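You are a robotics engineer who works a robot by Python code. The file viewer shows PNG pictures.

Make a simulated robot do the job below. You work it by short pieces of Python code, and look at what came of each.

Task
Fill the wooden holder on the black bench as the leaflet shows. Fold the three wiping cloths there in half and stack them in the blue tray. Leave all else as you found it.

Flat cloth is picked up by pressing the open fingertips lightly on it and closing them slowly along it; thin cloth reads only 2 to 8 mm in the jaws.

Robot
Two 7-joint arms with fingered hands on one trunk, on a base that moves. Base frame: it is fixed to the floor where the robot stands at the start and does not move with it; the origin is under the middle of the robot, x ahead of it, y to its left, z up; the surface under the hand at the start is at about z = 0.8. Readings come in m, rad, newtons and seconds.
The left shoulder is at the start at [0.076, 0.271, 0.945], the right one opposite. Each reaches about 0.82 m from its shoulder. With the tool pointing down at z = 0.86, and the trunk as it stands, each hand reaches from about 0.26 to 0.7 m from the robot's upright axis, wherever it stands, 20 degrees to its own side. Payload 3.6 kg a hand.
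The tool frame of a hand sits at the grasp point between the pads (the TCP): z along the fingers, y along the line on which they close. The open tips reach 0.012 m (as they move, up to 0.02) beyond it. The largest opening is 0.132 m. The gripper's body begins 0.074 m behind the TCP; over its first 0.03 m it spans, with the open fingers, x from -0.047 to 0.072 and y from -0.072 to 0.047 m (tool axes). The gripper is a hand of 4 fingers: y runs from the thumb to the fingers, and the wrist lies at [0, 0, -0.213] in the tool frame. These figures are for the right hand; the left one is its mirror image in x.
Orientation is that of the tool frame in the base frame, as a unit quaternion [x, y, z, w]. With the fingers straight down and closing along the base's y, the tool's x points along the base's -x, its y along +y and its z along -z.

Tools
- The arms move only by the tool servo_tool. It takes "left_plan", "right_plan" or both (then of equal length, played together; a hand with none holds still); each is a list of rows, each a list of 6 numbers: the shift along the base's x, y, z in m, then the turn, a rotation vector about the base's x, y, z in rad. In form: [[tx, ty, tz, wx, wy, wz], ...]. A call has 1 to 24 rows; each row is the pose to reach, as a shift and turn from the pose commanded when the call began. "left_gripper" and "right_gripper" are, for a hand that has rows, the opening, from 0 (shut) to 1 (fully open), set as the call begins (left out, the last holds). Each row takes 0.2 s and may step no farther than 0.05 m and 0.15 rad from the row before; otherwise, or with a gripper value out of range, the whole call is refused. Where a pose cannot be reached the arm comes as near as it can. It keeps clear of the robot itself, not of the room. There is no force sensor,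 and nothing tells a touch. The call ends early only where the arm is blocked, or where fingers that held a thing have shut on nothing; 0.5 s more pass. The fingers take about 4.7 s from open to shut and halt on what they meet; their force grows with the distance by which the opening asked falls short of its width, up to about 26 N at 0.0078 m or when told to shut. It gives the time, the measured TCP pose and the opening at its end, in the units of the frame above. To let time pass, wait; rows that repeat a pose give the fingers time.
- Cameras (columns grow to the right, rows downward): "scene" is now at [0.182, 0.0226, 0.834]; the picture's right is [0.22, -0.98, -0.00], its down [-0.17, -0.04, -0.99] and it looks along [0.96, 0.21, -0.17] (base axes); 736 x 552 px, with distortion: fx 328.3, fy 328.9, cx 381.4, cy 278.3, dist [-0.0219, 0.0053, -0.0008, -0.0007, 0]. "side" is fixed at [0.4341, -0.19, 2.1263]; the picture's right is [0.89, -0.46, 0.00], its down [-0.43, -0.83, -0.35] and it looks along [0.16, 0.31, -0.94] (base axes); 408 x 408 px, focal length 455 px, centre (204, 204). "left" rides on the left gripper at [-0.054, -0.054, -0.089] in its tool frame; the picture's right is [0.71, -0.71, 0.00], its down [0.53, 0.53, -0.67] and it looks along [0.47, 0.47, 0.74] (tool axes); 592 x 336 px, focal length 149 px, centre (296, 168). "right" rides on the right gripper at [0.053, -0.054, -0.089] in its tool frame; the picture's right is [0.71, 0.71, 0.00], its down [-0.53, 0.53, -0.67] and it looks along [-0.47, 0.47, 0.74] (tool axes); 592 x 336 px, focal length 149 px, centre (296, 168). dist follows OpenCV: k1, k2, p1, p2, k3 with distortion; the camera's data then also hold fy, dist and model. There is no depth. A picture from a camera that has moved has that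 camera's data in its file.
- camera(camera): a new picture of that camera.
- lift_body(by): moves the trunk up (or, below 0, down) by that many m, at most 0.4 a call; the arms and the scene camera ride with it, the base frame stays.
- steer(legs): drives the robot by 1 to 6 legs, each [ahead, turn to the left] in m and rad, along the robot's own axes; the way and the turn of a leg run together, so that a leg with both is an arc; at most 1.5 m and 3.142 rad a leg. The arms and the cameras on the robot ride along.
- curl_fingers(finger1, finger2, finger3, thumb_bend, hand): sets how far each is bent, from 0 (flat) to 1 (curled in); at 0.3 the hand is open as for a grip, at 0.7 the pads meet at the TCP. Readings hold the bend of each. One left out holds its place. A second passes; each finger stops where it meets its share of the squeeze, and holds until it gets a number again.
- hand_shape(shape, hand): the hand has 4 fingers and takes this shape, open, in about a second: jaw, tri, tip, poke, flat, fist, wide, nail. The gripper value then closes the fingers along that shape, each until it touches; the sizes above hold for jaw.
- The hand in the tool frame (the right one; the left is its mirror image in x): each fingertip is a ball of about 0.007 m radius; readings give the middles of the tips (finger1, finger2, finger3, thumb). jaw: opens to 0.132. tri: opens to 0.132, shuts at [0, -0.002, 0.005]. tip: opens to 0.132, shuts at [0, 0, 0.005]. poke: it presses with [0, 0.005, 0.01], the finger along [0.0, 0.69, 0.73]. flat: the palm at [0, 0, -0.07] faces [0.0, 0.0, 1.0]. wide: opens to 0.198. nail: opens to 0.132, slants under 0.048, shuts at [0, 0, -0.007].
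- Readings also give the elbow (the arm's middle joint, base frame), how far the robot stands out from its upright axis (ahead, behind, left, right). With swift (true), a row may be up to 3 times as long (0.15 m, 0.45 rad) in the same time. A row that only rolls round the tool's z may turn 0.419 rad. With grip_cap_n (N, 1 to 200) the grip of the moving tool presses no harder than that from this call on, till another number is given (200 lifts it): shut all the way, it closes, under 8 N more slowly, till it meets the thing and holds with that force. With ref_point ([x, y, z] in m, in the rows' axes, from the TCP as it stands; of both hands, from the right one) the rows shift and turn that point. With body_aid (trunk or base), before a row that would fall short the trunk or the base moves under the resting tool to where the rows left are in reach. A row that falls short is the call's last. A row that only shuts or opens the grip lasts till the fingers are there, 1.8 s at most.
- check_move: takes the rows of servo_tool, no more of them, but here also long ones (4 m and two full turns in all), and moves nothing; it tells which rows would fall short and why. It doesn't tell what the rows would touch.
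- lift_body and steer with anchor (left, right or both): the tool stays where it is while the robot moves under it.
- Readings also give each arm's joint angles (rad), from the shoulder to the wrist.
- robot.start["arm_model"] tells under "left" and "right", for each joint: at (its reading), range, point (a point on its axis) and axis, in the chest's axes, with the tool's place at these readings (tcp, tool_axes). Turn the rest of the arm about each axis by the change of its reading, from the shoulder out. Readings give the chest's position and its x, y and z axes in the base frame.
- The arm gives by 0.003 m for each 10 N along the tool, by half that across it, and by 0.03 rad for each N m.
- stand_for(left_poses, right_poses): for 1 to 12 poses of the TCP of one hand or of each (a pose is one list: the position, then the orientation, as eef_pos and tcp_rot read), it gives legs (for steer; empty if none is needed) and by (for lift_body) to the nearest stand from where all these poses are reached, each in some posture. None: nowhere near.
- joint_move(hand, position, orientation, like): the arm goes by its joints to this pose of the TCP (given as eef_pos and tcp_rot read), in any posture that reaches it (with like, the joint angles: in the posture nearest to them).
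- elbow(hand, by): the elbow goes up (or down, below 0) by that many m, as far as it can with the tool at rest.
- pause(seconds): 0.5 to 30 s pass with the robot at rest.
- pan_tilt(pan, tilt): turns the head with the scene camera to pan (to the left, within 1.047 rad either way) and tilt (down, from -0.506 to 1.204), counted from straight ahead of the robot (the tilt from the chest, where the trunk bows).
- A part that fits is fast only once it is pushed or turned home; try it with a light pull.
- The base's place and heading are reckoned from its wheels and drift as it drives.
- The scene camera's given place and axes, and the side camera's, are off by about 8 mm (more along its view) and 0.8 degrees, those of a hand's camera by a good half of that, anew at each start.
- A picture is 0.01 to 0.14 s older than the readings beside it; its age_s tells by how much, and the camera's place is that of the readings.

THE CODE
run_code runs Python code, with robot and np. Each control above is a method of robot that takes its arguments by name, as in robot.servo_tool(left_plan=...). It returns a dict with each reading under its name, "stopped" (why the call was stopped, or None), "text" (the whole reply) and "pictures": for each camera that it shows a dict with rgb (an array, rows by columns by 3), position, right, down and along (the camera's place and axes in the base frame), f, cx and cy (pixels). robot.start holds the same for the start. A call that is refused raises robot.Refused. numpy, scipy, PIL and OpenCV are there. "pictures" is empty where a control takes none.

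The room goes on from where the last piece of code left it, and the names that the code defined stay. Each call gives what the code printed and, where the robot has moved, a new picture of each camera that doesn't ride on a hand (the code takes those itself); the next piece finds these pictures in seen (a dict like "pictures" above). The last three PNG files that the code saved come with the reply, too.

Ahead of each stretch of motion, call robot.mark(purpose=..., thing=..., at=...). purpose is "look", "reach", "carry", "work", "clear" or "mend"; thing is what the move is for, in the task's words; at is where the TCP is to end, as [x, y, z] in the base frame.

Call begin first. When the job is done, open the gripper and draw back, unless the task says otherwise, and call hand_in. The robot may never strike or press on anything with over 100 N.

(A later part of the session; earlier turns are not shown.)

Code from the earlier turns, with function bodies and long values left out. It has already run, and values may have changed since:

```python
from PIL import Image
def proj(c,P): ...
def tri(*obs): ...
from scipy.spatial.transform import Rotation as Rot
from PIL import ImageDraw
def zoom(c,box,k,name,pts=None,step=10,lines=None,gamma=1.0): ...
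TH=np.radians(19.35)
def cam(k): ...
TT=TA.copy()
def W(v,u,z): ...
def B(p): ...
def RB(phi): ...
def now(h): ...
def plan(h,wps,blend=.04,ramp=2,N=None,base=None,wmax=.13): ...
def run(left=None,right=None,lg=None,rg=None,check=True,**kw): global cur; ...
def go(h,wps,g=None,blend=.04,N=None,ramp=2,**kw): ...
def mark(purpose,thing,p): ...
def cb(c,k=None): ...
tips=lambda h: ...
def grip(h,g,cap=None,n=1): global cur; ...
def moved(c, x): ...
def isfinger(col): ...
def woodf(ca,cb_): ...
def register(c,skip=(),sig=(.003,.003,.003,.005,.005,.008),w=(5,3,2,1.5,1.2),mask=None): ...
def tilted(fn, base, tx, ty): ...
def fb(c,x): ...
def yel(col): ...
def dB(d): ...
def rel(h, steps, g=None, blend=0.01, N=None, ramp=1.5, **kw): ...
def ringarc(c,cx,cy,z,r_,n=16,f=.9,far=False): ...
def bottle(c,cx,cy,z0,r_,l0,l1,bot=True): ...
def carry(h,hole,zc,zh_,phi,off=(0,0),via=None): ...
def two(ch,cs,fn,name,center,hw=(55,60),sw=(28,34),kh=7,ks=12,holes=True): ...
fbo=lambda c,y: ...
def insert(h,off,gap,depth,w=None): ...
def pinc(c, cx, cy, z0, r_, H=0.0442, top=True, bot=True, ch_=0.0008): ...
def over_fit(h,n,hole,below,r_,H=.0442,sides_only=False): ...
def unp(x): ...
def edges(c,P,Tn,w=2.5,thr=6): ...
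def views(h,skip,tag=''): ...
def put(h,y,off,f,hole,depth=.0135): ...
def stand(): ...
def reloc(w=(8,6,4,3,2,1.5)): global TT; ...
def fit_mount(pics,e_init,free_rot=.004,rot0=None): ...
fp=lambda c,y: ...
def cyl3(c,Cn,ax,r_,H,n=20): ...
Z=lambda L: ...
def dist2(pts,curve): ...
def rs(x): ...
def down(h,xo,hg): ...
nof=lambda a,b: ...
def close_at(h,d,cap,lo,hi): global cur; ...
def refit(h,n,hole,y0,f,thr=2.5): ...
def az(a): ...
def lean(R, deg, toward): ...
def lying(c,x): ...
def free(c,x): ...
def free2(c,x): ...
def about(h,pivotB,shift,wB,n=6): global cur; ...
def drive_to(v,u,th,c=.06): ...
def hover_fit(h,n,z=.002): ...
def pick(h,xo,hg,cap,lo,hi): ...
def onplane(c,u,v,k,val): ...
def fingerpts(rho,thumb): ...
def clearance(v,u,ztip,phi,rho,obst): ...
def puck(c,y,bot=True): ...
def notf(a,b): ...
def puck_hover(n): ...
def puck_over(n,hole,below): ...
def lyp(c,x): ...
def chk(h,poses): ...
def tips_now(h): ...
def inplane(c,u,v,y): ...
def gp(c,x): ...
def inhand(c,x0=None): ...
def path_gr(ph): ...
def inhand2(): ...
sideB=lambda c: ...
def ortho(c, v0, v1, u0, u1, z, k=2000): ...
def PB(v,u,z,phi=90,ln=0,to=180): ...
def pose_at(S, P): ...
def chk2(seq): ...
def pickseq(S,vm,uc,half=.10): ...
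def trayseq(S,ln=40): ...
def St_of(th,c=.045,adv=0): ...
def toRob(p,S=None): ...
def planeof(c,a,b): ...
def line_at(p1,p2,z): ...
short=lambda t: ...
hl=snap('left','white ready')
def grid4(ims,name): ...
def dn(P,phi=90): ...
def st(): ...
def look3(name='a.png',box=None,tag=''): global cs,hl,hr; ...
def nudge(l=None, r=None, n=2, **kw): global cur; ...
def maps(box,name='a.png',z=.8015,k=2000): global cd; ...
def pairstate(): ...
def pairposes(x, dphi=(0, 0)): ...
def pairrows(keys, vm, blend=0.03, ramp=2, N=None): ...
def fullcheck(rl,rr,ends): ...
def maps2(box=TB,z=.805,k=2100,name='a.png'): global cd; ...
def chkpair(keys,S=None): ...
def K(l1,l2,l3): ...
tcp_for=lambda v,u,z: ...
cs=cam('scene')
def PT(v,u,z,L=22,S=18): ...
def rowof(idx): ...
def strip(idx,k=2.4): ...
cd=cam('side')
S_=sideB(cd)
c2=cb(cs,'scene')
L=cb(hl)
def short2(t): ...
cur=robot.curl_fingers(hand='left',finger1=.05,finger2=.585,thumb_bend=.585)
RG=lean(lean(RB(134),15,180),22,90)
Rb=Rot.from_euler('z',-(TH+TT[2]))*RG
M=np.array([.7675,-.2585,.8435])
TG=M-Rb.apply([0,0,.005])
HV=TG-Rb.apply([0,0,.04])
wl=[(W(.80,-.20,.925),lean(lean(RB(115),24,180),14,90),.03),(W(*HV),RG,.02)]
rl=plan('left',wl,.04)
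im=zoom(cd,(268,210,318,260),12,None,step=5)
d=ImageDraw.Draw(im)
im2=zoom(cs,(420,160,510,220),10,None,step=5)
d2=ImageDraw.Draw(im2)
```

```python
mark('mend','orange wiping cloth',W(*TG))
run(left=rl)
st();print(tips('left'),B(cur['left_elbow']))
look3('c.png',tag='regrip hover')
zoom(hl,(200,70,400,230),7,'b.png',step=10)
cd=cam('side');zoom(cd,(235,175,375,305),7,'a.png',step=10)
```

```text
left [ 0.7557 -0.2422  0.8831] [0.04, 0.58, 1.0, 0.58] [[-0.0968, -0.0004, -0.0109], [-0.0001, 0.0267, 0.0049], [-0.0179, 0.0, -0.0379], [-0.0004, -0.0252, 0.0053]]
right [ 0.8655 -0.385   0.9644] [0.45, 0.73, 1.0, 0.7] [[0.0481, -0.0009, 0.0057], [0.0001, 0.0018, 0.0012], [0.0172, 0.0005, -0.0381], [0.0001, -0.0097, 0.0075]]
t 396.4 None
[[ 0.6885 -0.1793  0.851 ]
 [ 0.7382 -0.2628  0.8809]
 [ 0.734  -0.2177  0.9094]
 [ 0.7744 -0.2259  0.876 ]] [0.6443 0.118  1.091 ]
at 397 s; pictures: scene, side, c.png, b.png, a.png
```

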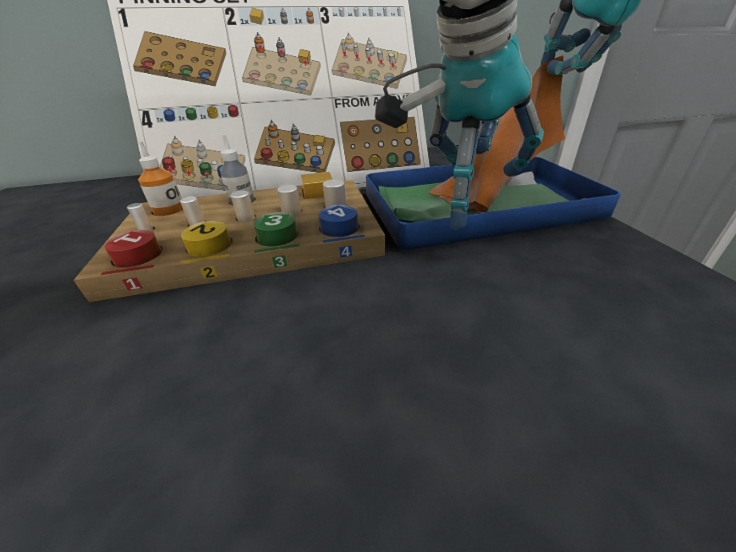

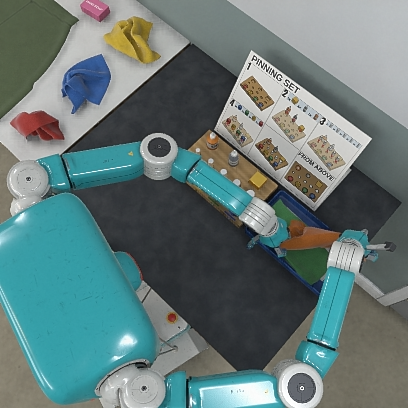

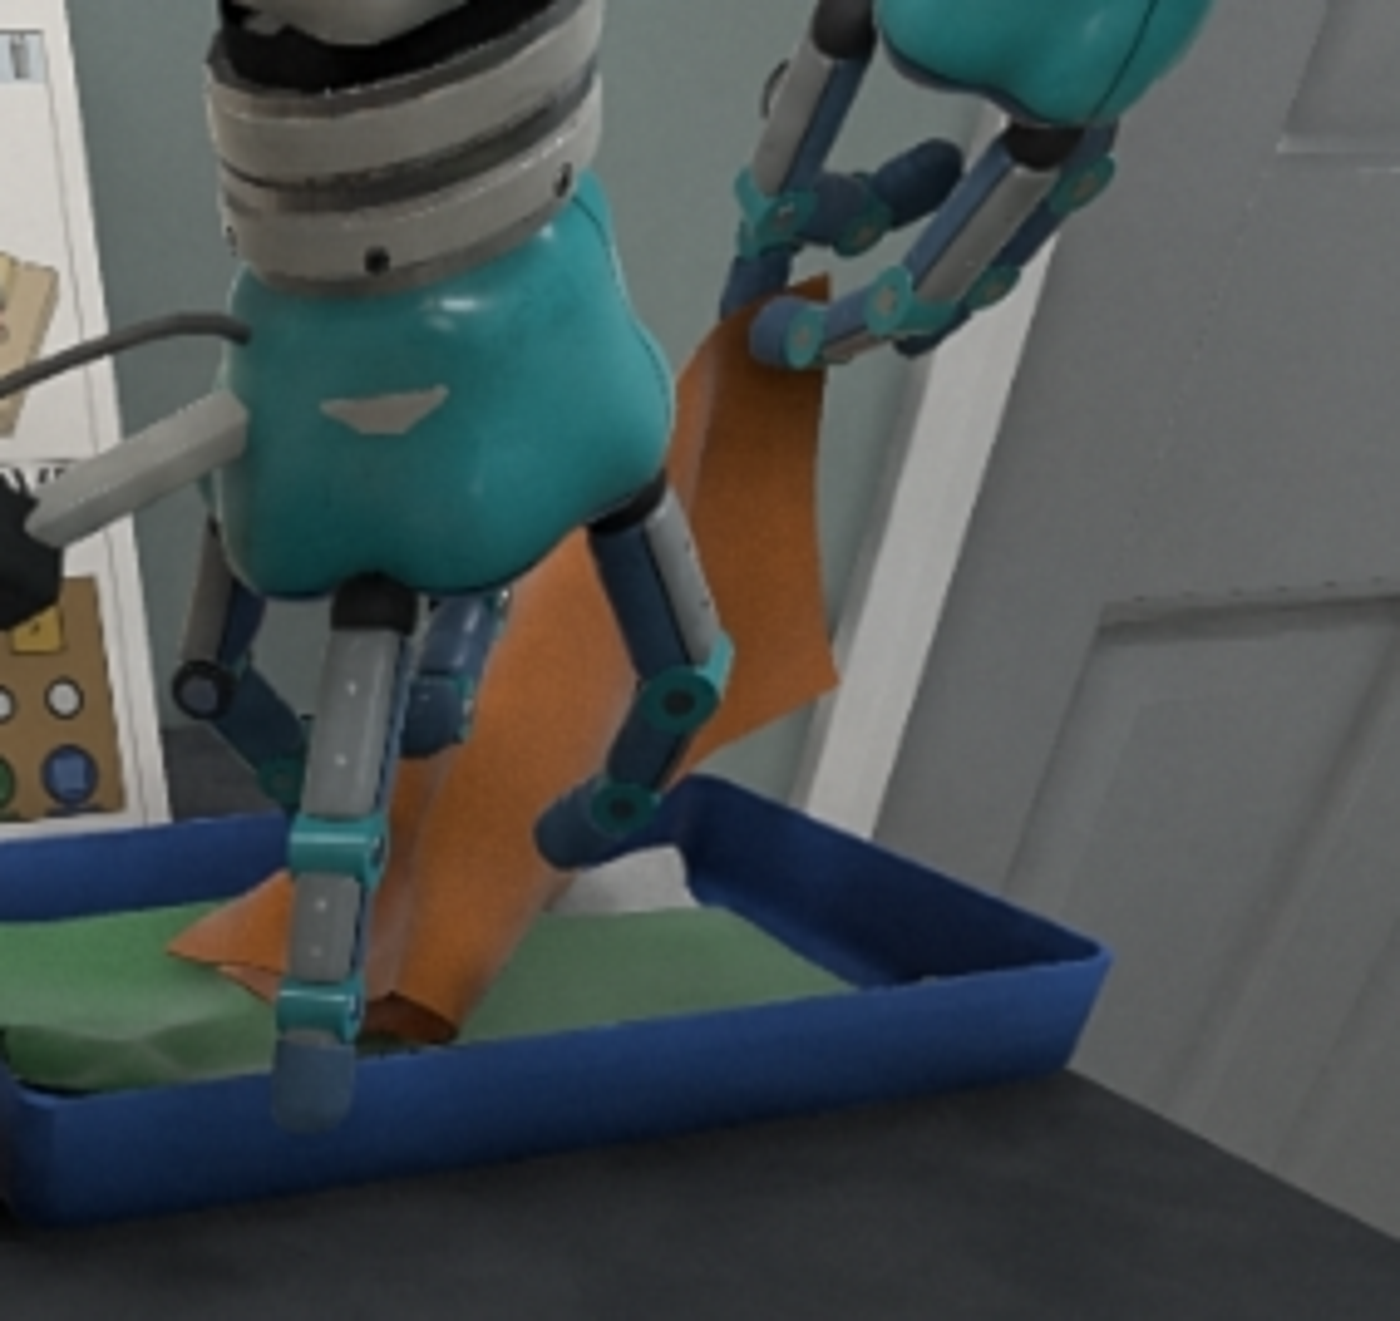

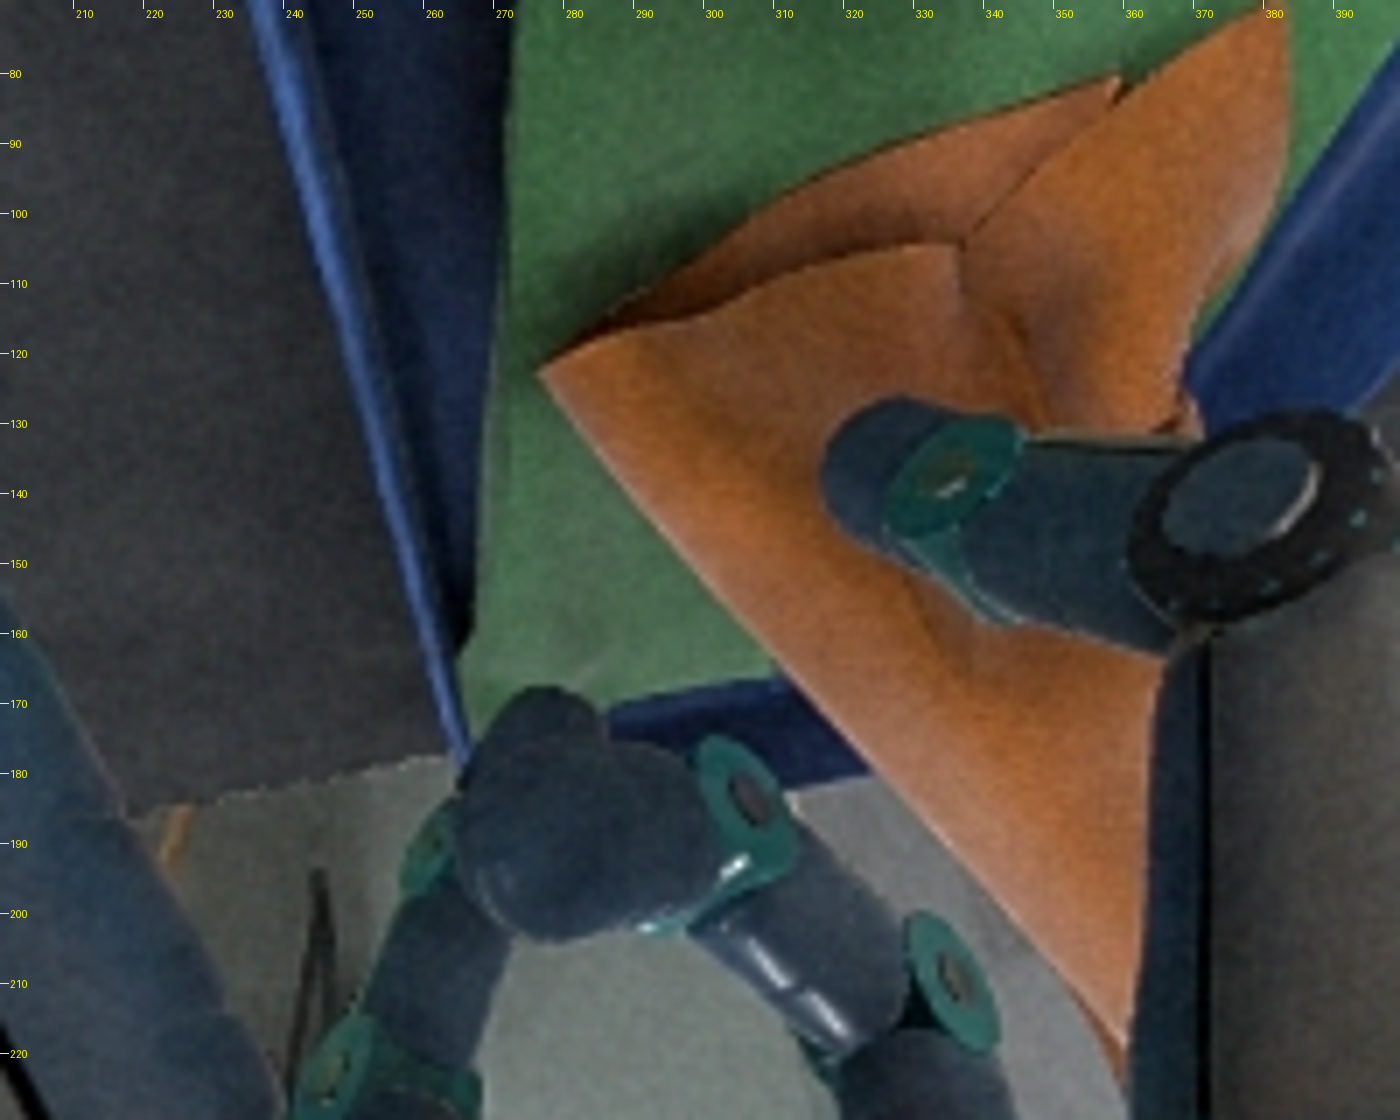

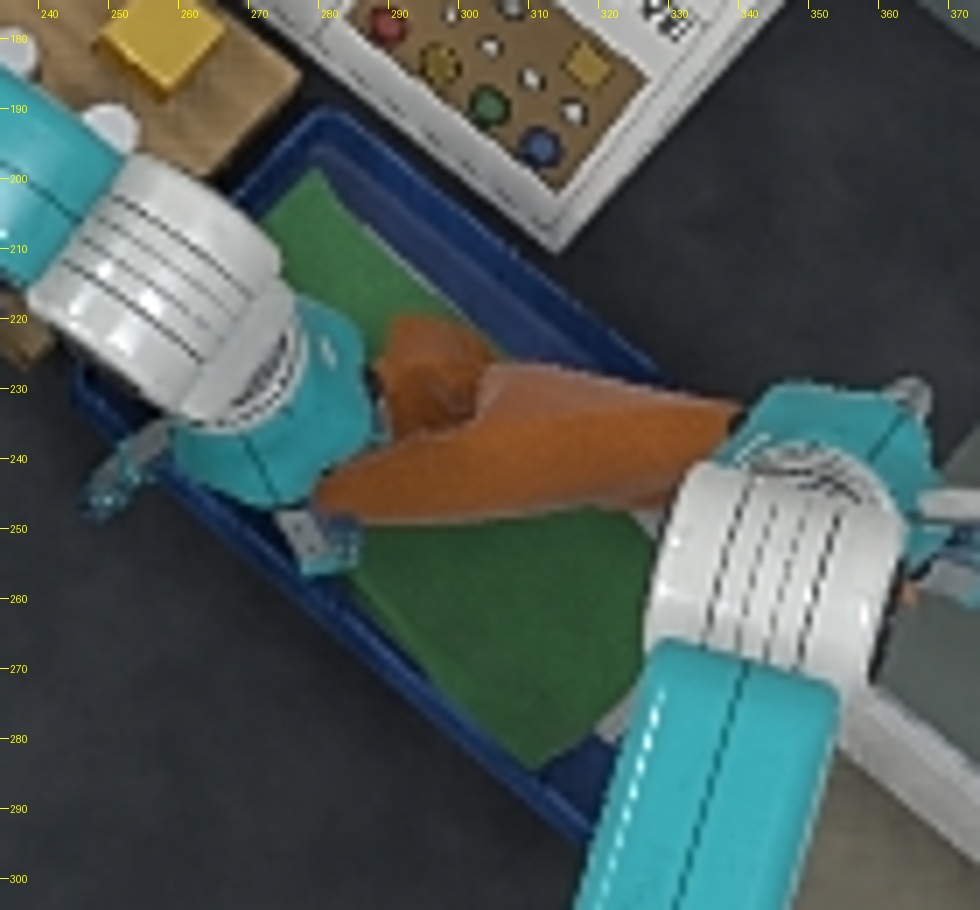

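```python
L2=cb(hl);c3=cb(cs,'scene')
print('A',tri((L,267.5,164.2),(L2,383,67.5)),tri((c2,428,192.3),(L2,383,67.5)))
print('B',tri((L,265,176.3),(L2,359,79.7)),tri((c2,438,195.3),(L2,359,79.7)))
print('tube end D',tri((c2,473.6,200.3),(L2,289,115.5)),tri((c2,473.6,200.3),(L2,283,118)))
for q in((480,203.5),(484,205.5),(487,208.5)): print('end',q,tri((c2,*q),(L2,276.5,122)))
print('end LL',tri((L,249.5,224),(L2,276.5,122)))
print('E',tri((c2,459.5,197.5),(L2,335.5,104)))
# where the scene camera sees the left fingertips against the told ones
print(proj(c3,tips('left')))
zoom(cs,(420,110,560,240),9,'a.png',step=10)
im=zoom(hl,(250,70,400,230),7,None,step=10);d=ImageDraw.Draw(im)
for t_ in([0,.0267,.005],[0,-.0252,.005],[0,0,.005]):
    P=TG+Rb.apply(t_);q=(proj(L2,P)[0]+.5-[250,70])*7;d.ellipse([*(q-6),*(q+6)],outline='magenta')
im.save('b.png')
```

```text
A (array([ 0.8498, -0.212 ,  0.8182]), [0.0006, 0.0006]) (array([ 0.8617, -0.2201,  0.8065]), [0.0001, 0.0001])
B (array([ 0.8298, -0.2208,  0.8189]), [0.0007, 0.0007]) (array([ 0.836 , -0.2259,  0.8114]), [0.0009, 0.0009])
tube end D (array([ 0.7605, -0.2387,  0.8328]), [0.0011, 0.0011]) (array([ 0.7541, -0.2356,  0.8365]), [0.0021, 0.0021])
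end (480, 203.5) (array([ 0.7486, -0.2416,  0.8341]), [0.0023, 0.0023])
end (484, 205.5) (array([ 0.7492, -0.2472,  0.8299]), [0.0014, 0.0014])
end (487, 208.5) (array([ 0.75  , -0.2525,  0.8249]), [0.0013, 0.0013])
end LL (array([ 0.7492, -0.2413,  0.8355]), [0.0017, 0.0017])
E (array([ 0.8191, -0.2513,  0.812 ]), [0.0011, 0.0011])
[[457.504  216.6581]
 [510.5159 163.1323]
 [479.3296 139.6926]
 [464.2091 161.2359]]
at 397 s; pictures: a.png, b.png
```

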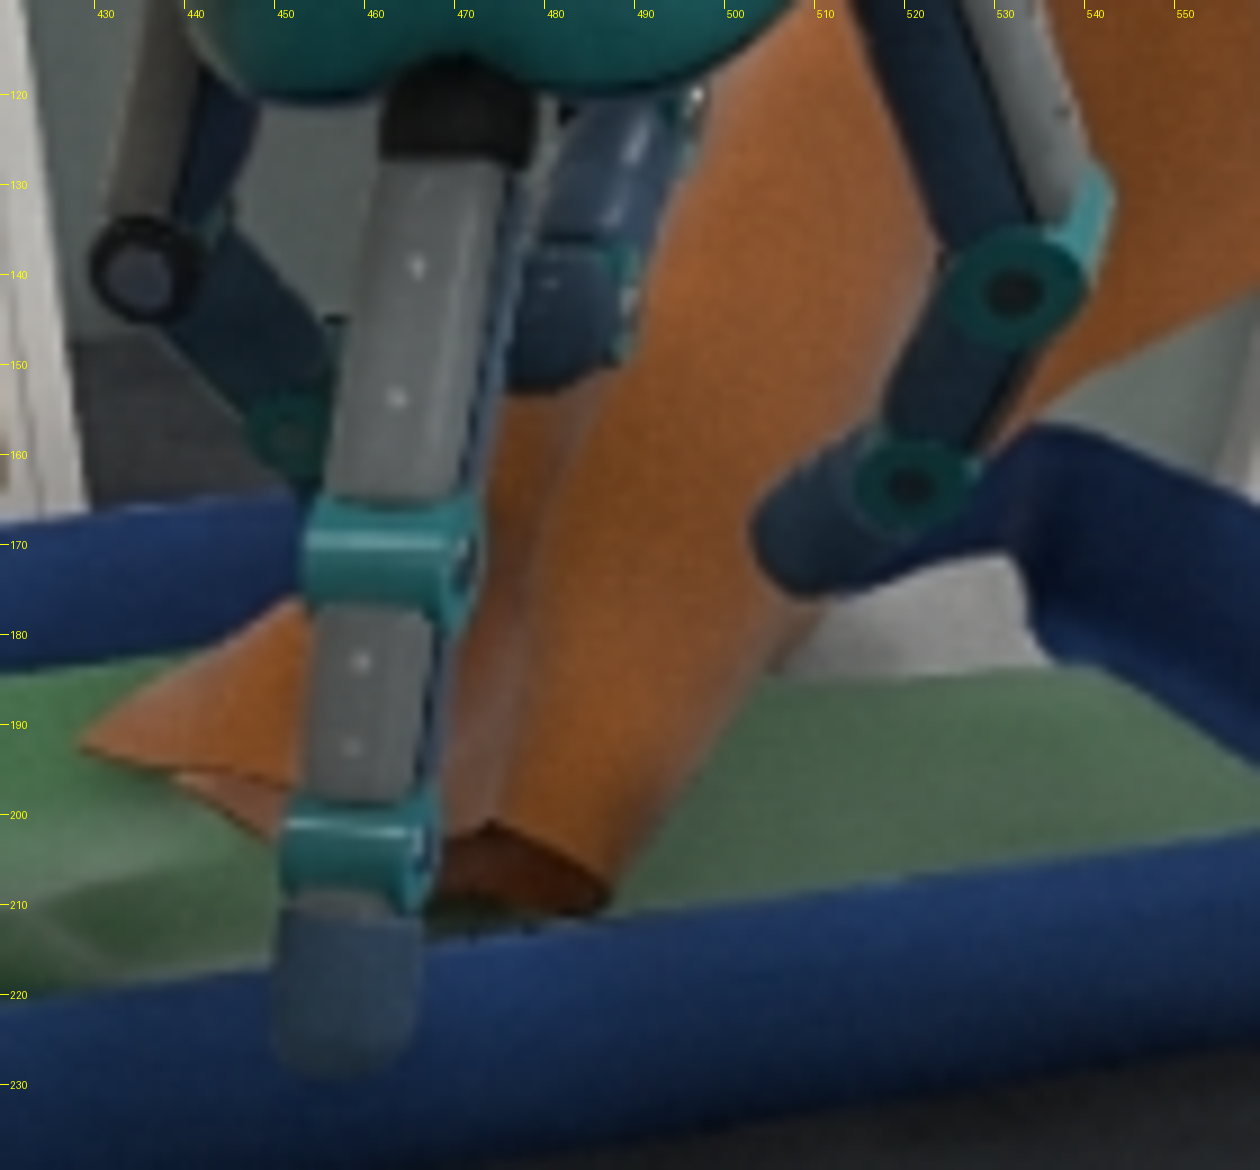

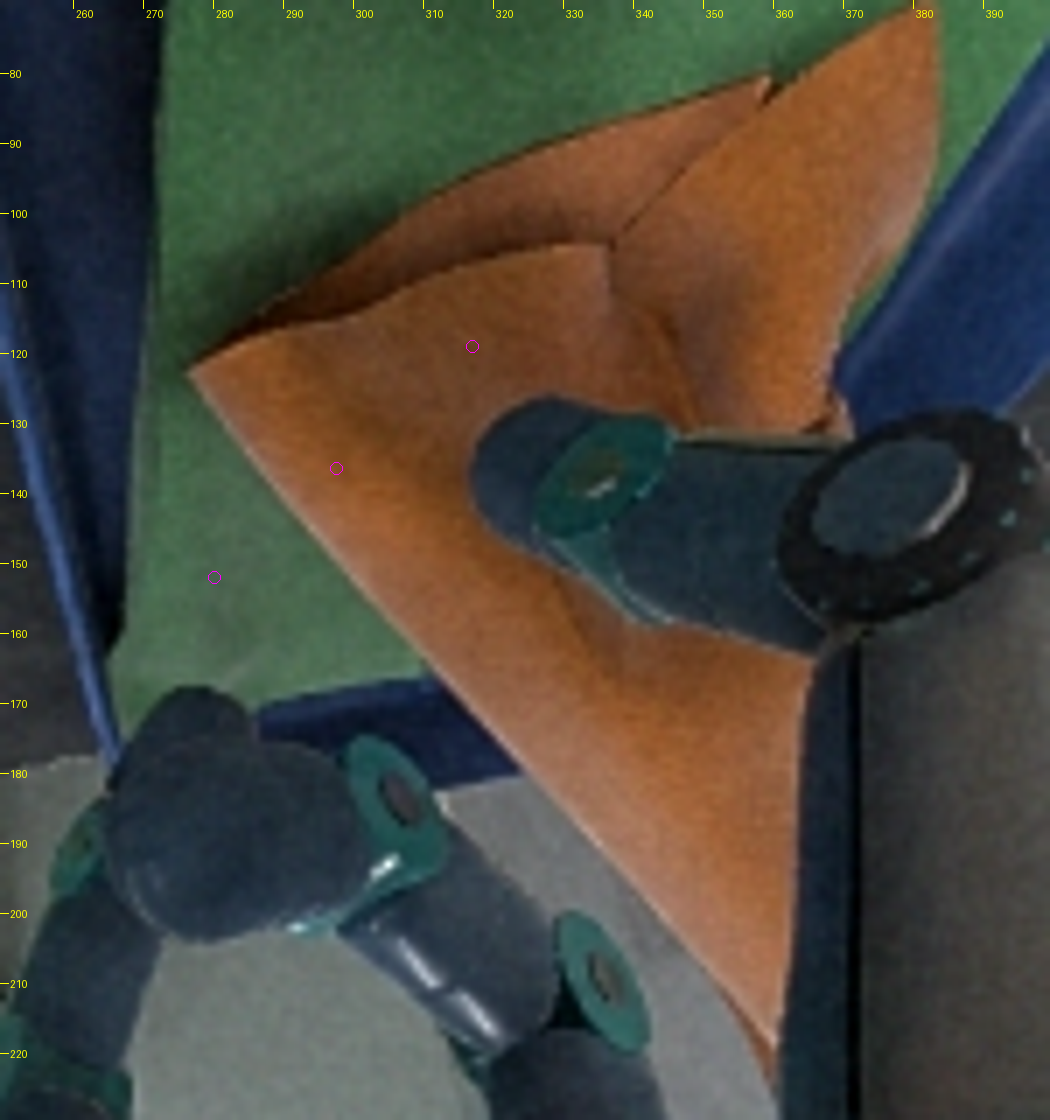

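```python
TG2=TG+np.array([.001,0,-.0005])
mark('mend','orange wiping cloth',W(*TG2))
go('left',[(W(*TG2),RG,.01)],blend=.01)
st();print(tips('left'))
look3('c.png',box=(410,110,580,250),tag='regrip down')
zoom(hl,(220,70,400,230),7,'b.png',step=10)
```

```text
left [ 0.7672 -0.257   0.8479] [0.04, 0.58, 1.0, 0.58] [[-0.0968, -0.0004, -0.0109], [-0.0001, 0.0267, 0.0049], [-0.0179, 0.0, -0.0379], [-0.0004, -0.0252, 0.0053]]
right [ 0.8656 -0.3849  0.9645] [0.45, 0.73, 1.0, 0.7] [[0.0481, -0.0009, 0.0057], [0.0001, 0.0018, 0.0012], [0.0172, 0.0005, -0.0381], [0.0001, -0.0097, 0.0075]]
t 398.2 None
[[ 0.6995 -0.1948  0.8156]
 [ 0.7498 -0.2778  0.8459]
 [ 0.7454 -0.2325  0.8741]
 [ 0.7857 -0.2407  0.8407]]
at 398 s; pictures: scene, side, c.png, b.png
```

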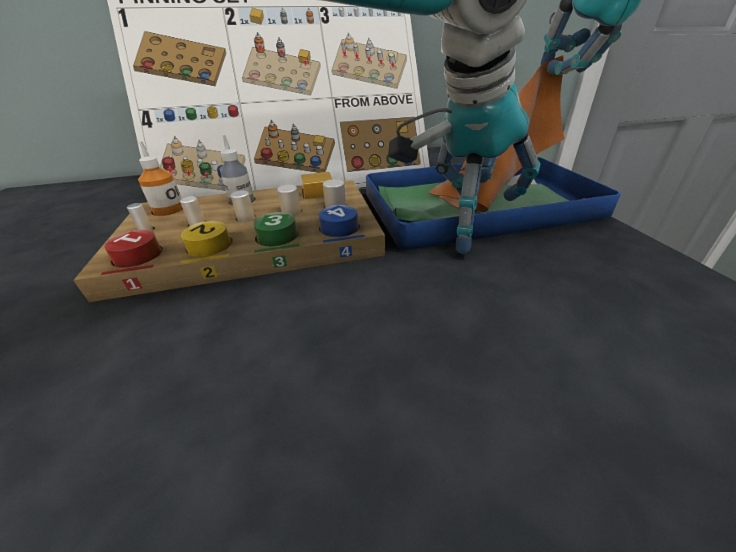

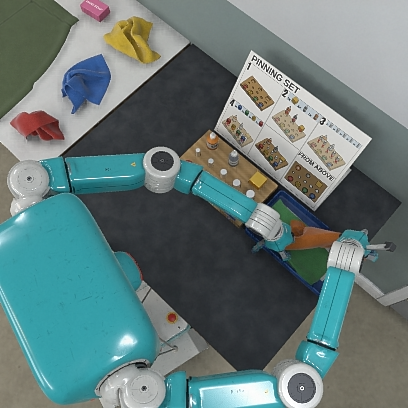

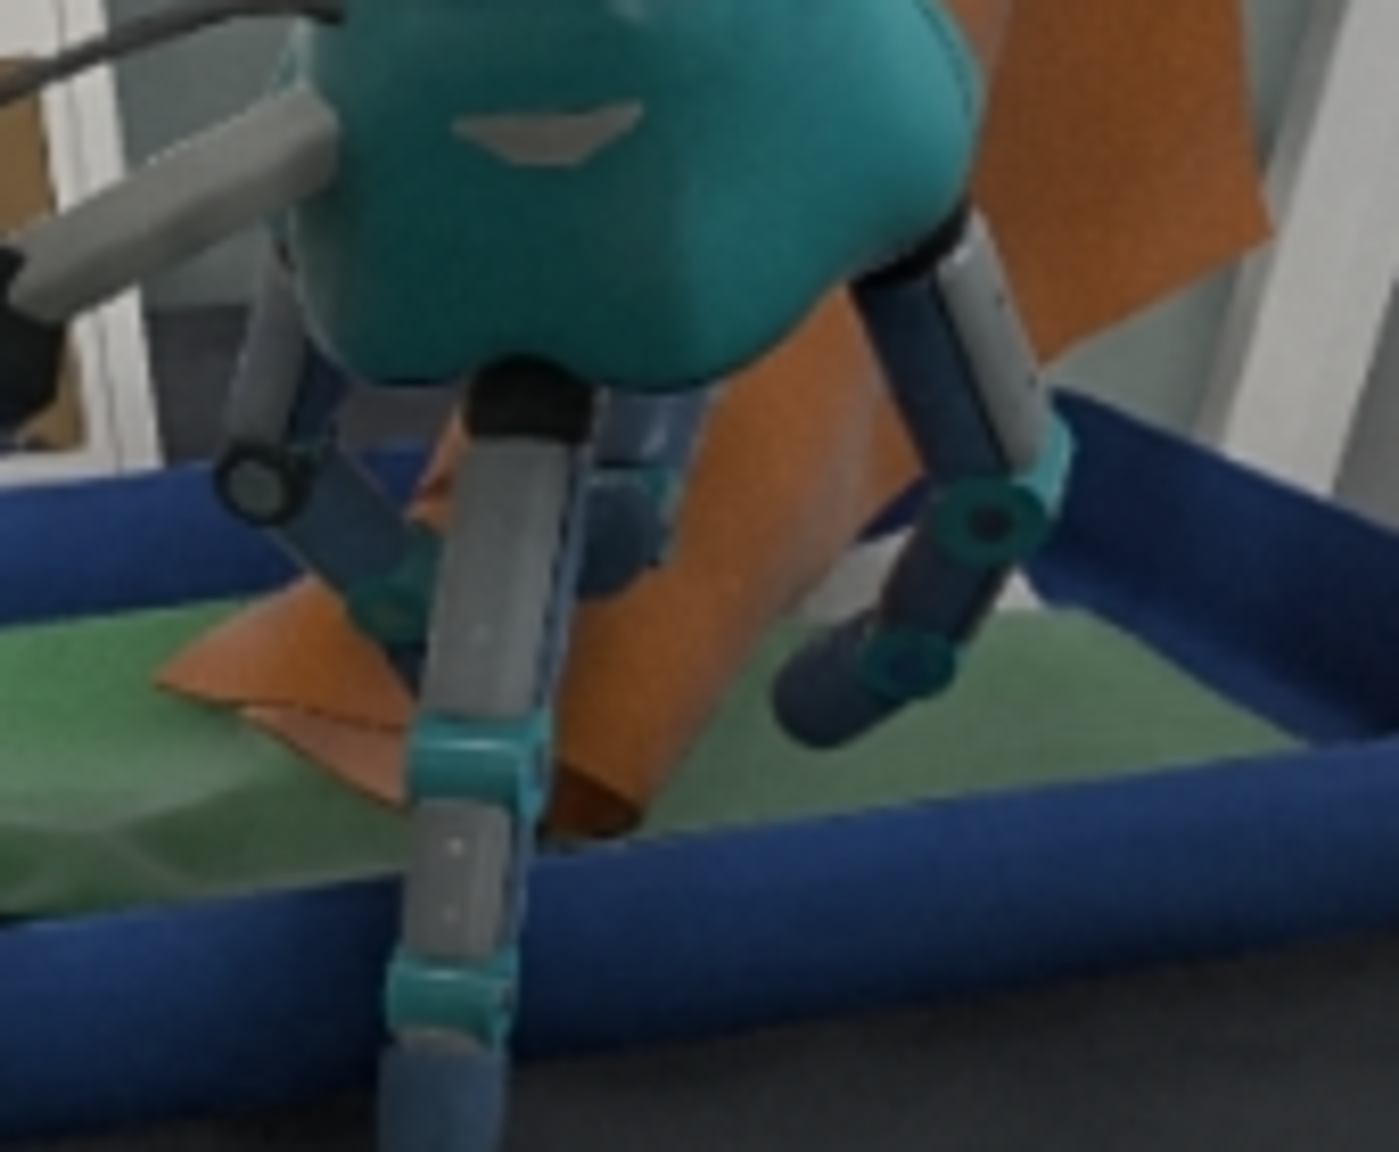

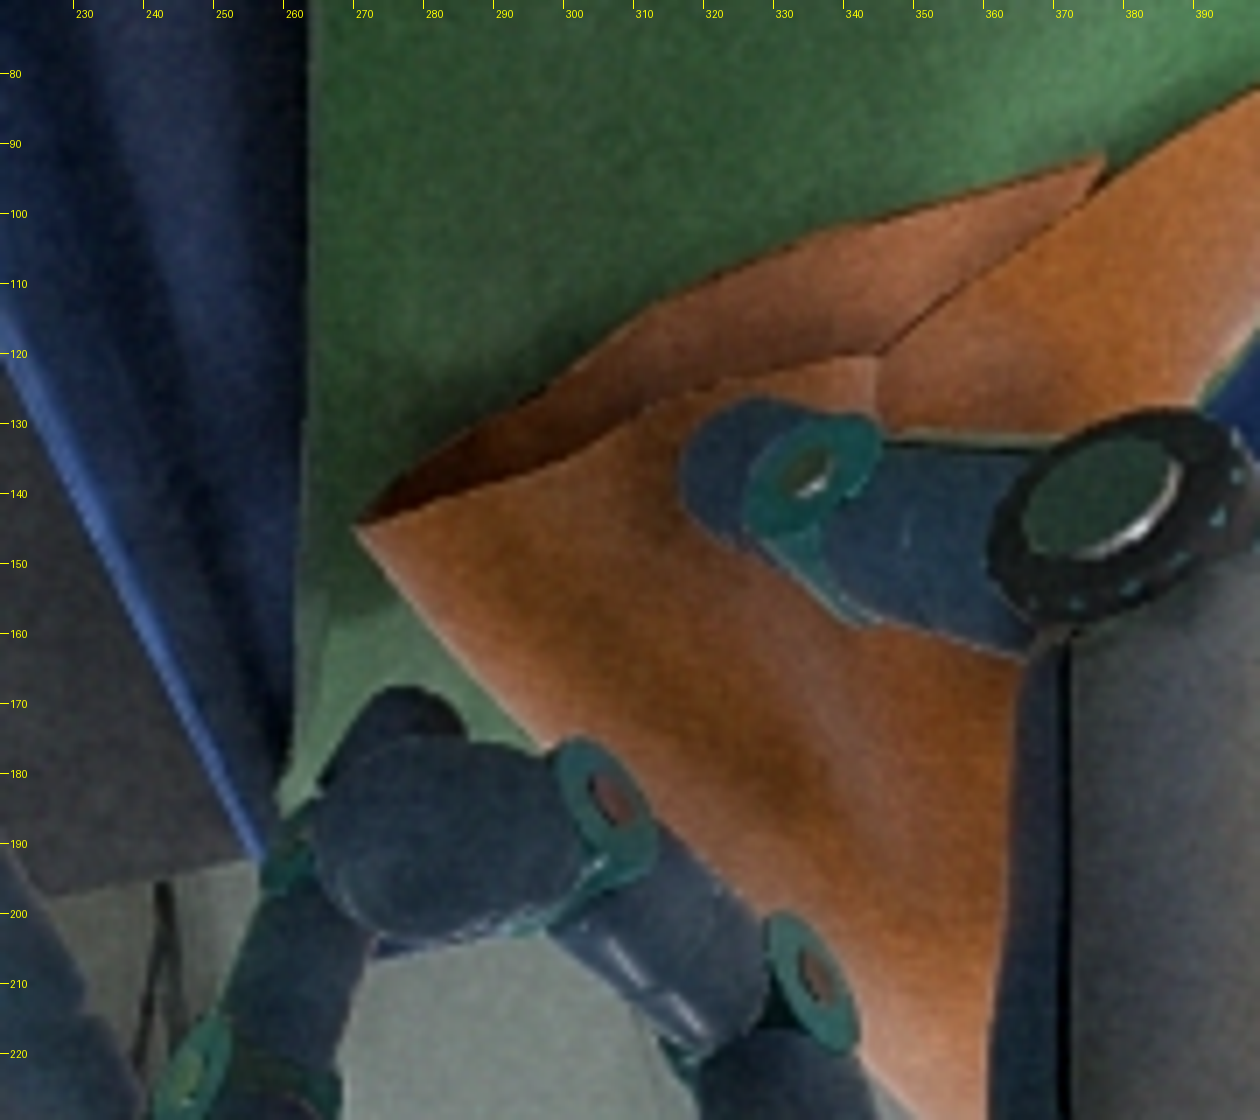

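```python
cur=robot.curl_fingers(hand='left',finger2=.73,thumb_bend=.72)
st();print(tips('left'))
look3('c.png',box=(410,110,580,250),tag='regrip shut')
zoom(hl,(220,70,400,230),7,'b.png',step=10)
```

```text
left [ 0.7673 -0.2569  0.8482] [0.04, 0.69, 1.0, 0.72] [[-0.0968, -0.0004, -0.0109], [-0.0006, 0.009, 0.0052], [-0.0179, 0.0, -0.0379], [-0.0001, -0.0062, 0.004]]
right [ 0.8656 -0.3849  0.9645] [0.45, 0.73, 1.0, 0.7] [[0.0481, -0.0009, 0.0057], [0.0001, 0.0018, 0.0012], [0.0172, 0.0005, -0.0381], [0.0001, -0.0097, 0.0075]]
t 399.4 None
[[ 0.6995 -0.1948  0.8159]
 [ 0.762  -0.2649  0.8441]
 [ 0.7455 -0.2325  0.8744]
 [ 0.7725 -0.2539  0.844 ]]
at 400 s; pictures: scene, side, c.png, b.png
```

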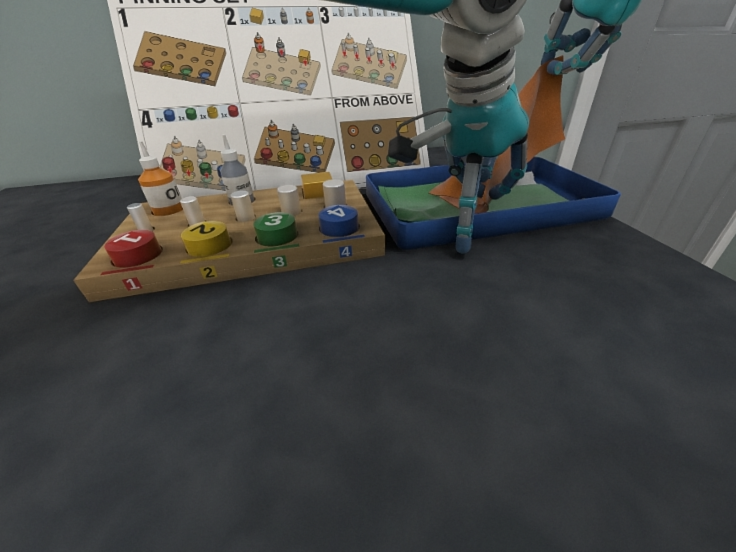

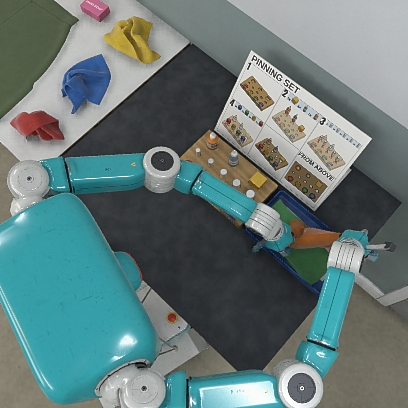

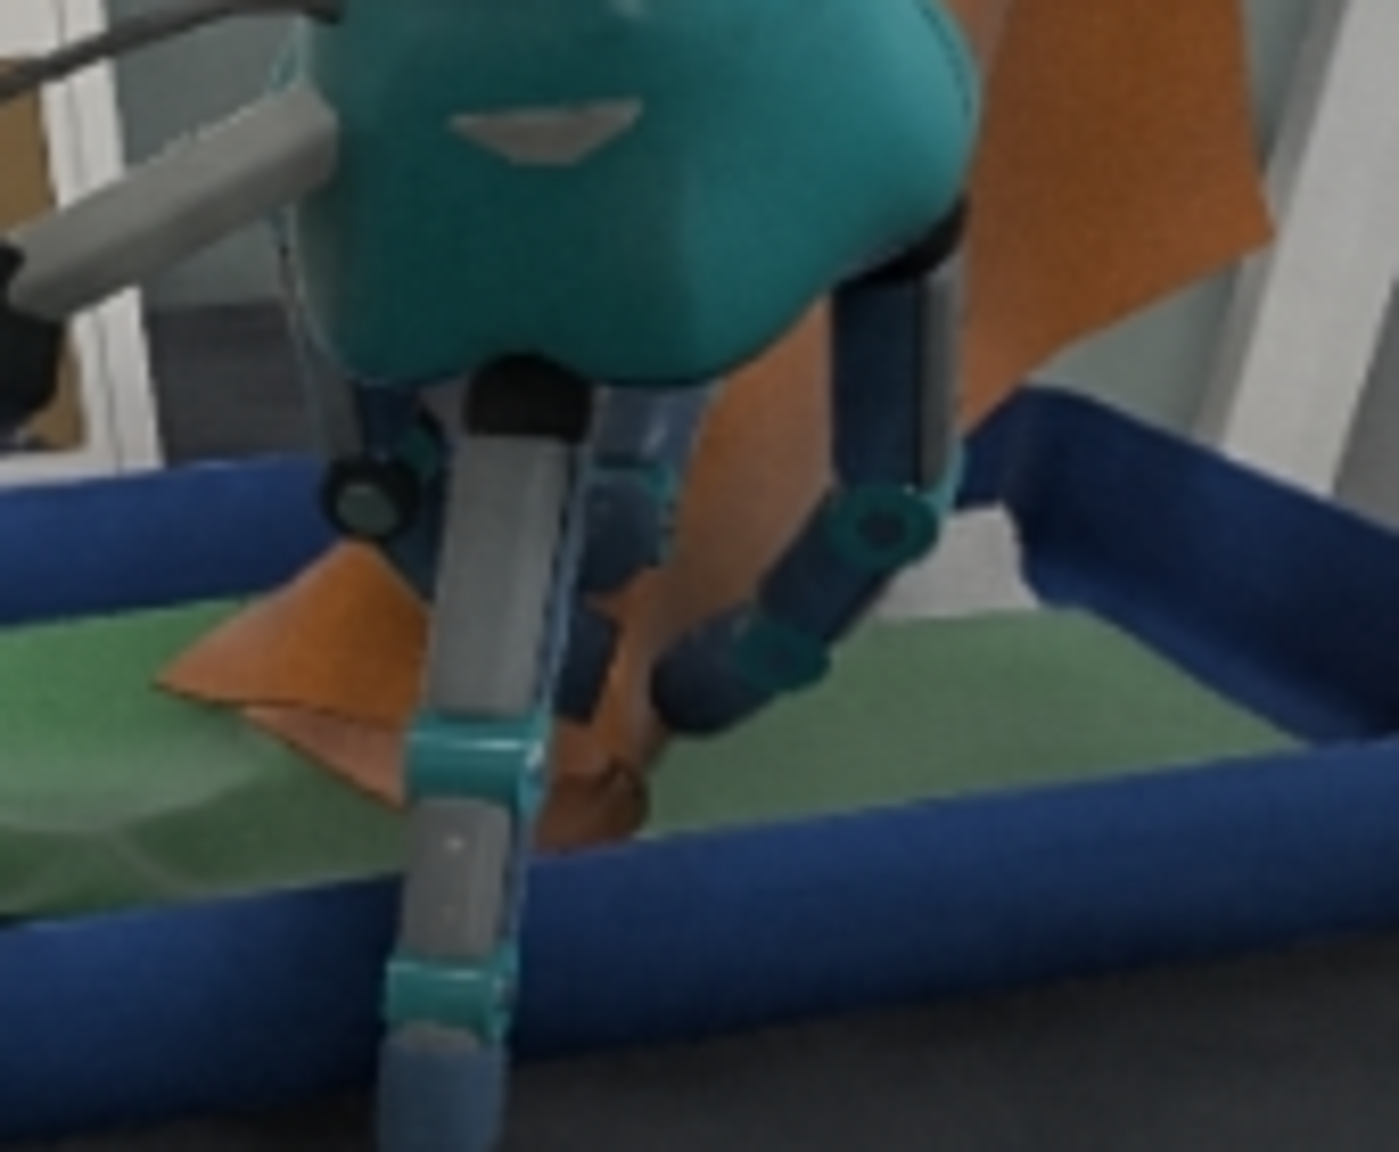

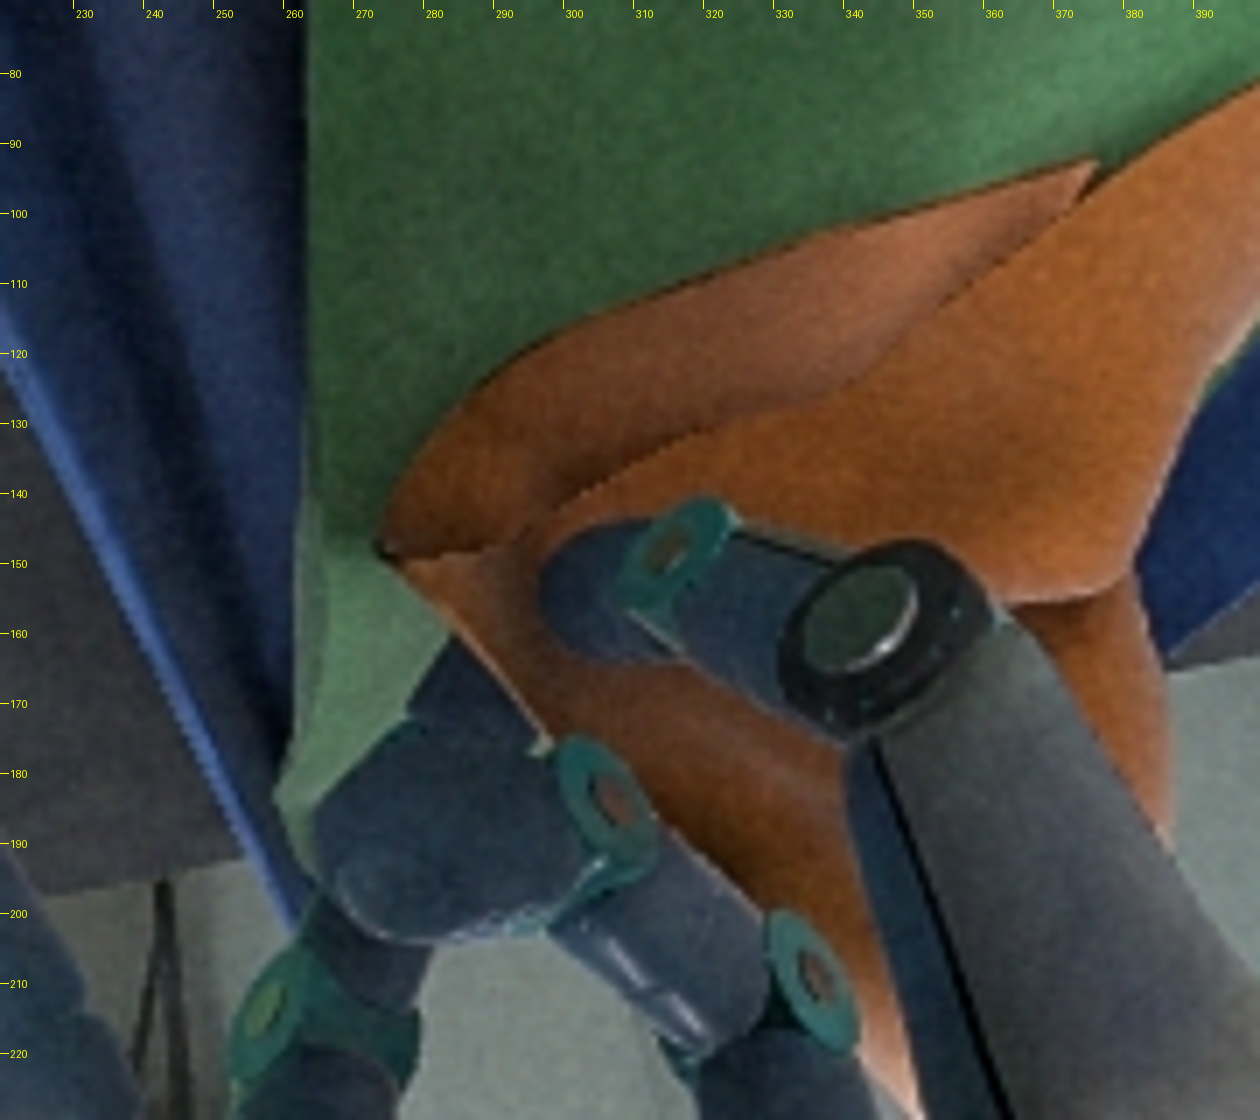

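```python
pr=B(now('right')[0])
wl=[(W(.763,-.243,.886),RG,.012),(W(.792,-.205,.942),lean(lean(RB(110),26,180),12,90),.018),(W(pr[0],pr[1]+.2035,pr[2]+.0035),lean(RB(90),37,180),.018)]
rl=plan('left',wl,.035,wmax=.09)
print(len(rl),short2(robot.check_move(left_plan=rl.tolist())['text']),[round(float(np.linalg.norm(now('left')[0]+r[:3]-now('right')[0])),3) for r in rl])
p0,R0=now('left');print(np.array([B(p0+r[:3]+(Rot.from_rotvec(r[3:])*R0).apply(cur['left_fingertips'][0])) for r in rl[:10]]))
mark('mend','orange wiping cloth',wl[-1][0])
run(left=rl)
st();print(pairstate())
look3('c.png',tag='orange rehung')
zoom(cs,(340,20,640,250),4.6,'c.png',step=20)
cd=cam('side');zoom(cd,(235,175,375,305),7,'a.png',step=10)
```

```text
18 OK [0.198, 0.196, 0.194, 0.192, 0.191, 0.19, 0.19, 0.191, 0.191, 0.192, 0.193, 0.194, 0.195, 0.196, 0.197, 0.2, 0.203, 0.204]
[[ 0.6992 -0.1939  0.8186]
 [ 0.6984 -0.1909  0.8265]
 [ 0.6978 -0.1864  0.8376]
 [ 0.6986 -0.1809  0.8496]
 [ 0.7031 -0.173   0.8597]
 [ 0.7106 -0.1637  0.8678]
 [ 0.7195 -0.1537  0.8772]
 [ 0.7294 -0.1436  0.8874]
 [ 0.7402 -0.134   0.8975]
 [ 0.7521 -0.1251  0.9074]]
left [ 0.8659 -0.1816  0.9675] [0.04, 0.69, 1.0, 0.71] [[-0.0968, -0.0004, -0.0109], [-0.0006, 0.009, 0.0052], [-0.0179, 0.0, -0.0379], [-0.0001, -0.0045, 0.0041]]
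right [ 0.8656 -0.3849  0.9645] [0.45, 0.73, 1.0, 0.7] [[0.0481, -0.0009, 0.0057], [0.0001, 0.0018, 0.0012], [0.0172, 0.0005, -0.0381], [0.0001, -0.0097, 0.0075]]
t 403.7 None
[ 0.8657 -0.2833  0.966  89.9172 37.1678  0.1017  0.0015]
at 405 s; pictures: scene, side, b.png, c.png, a.png
```

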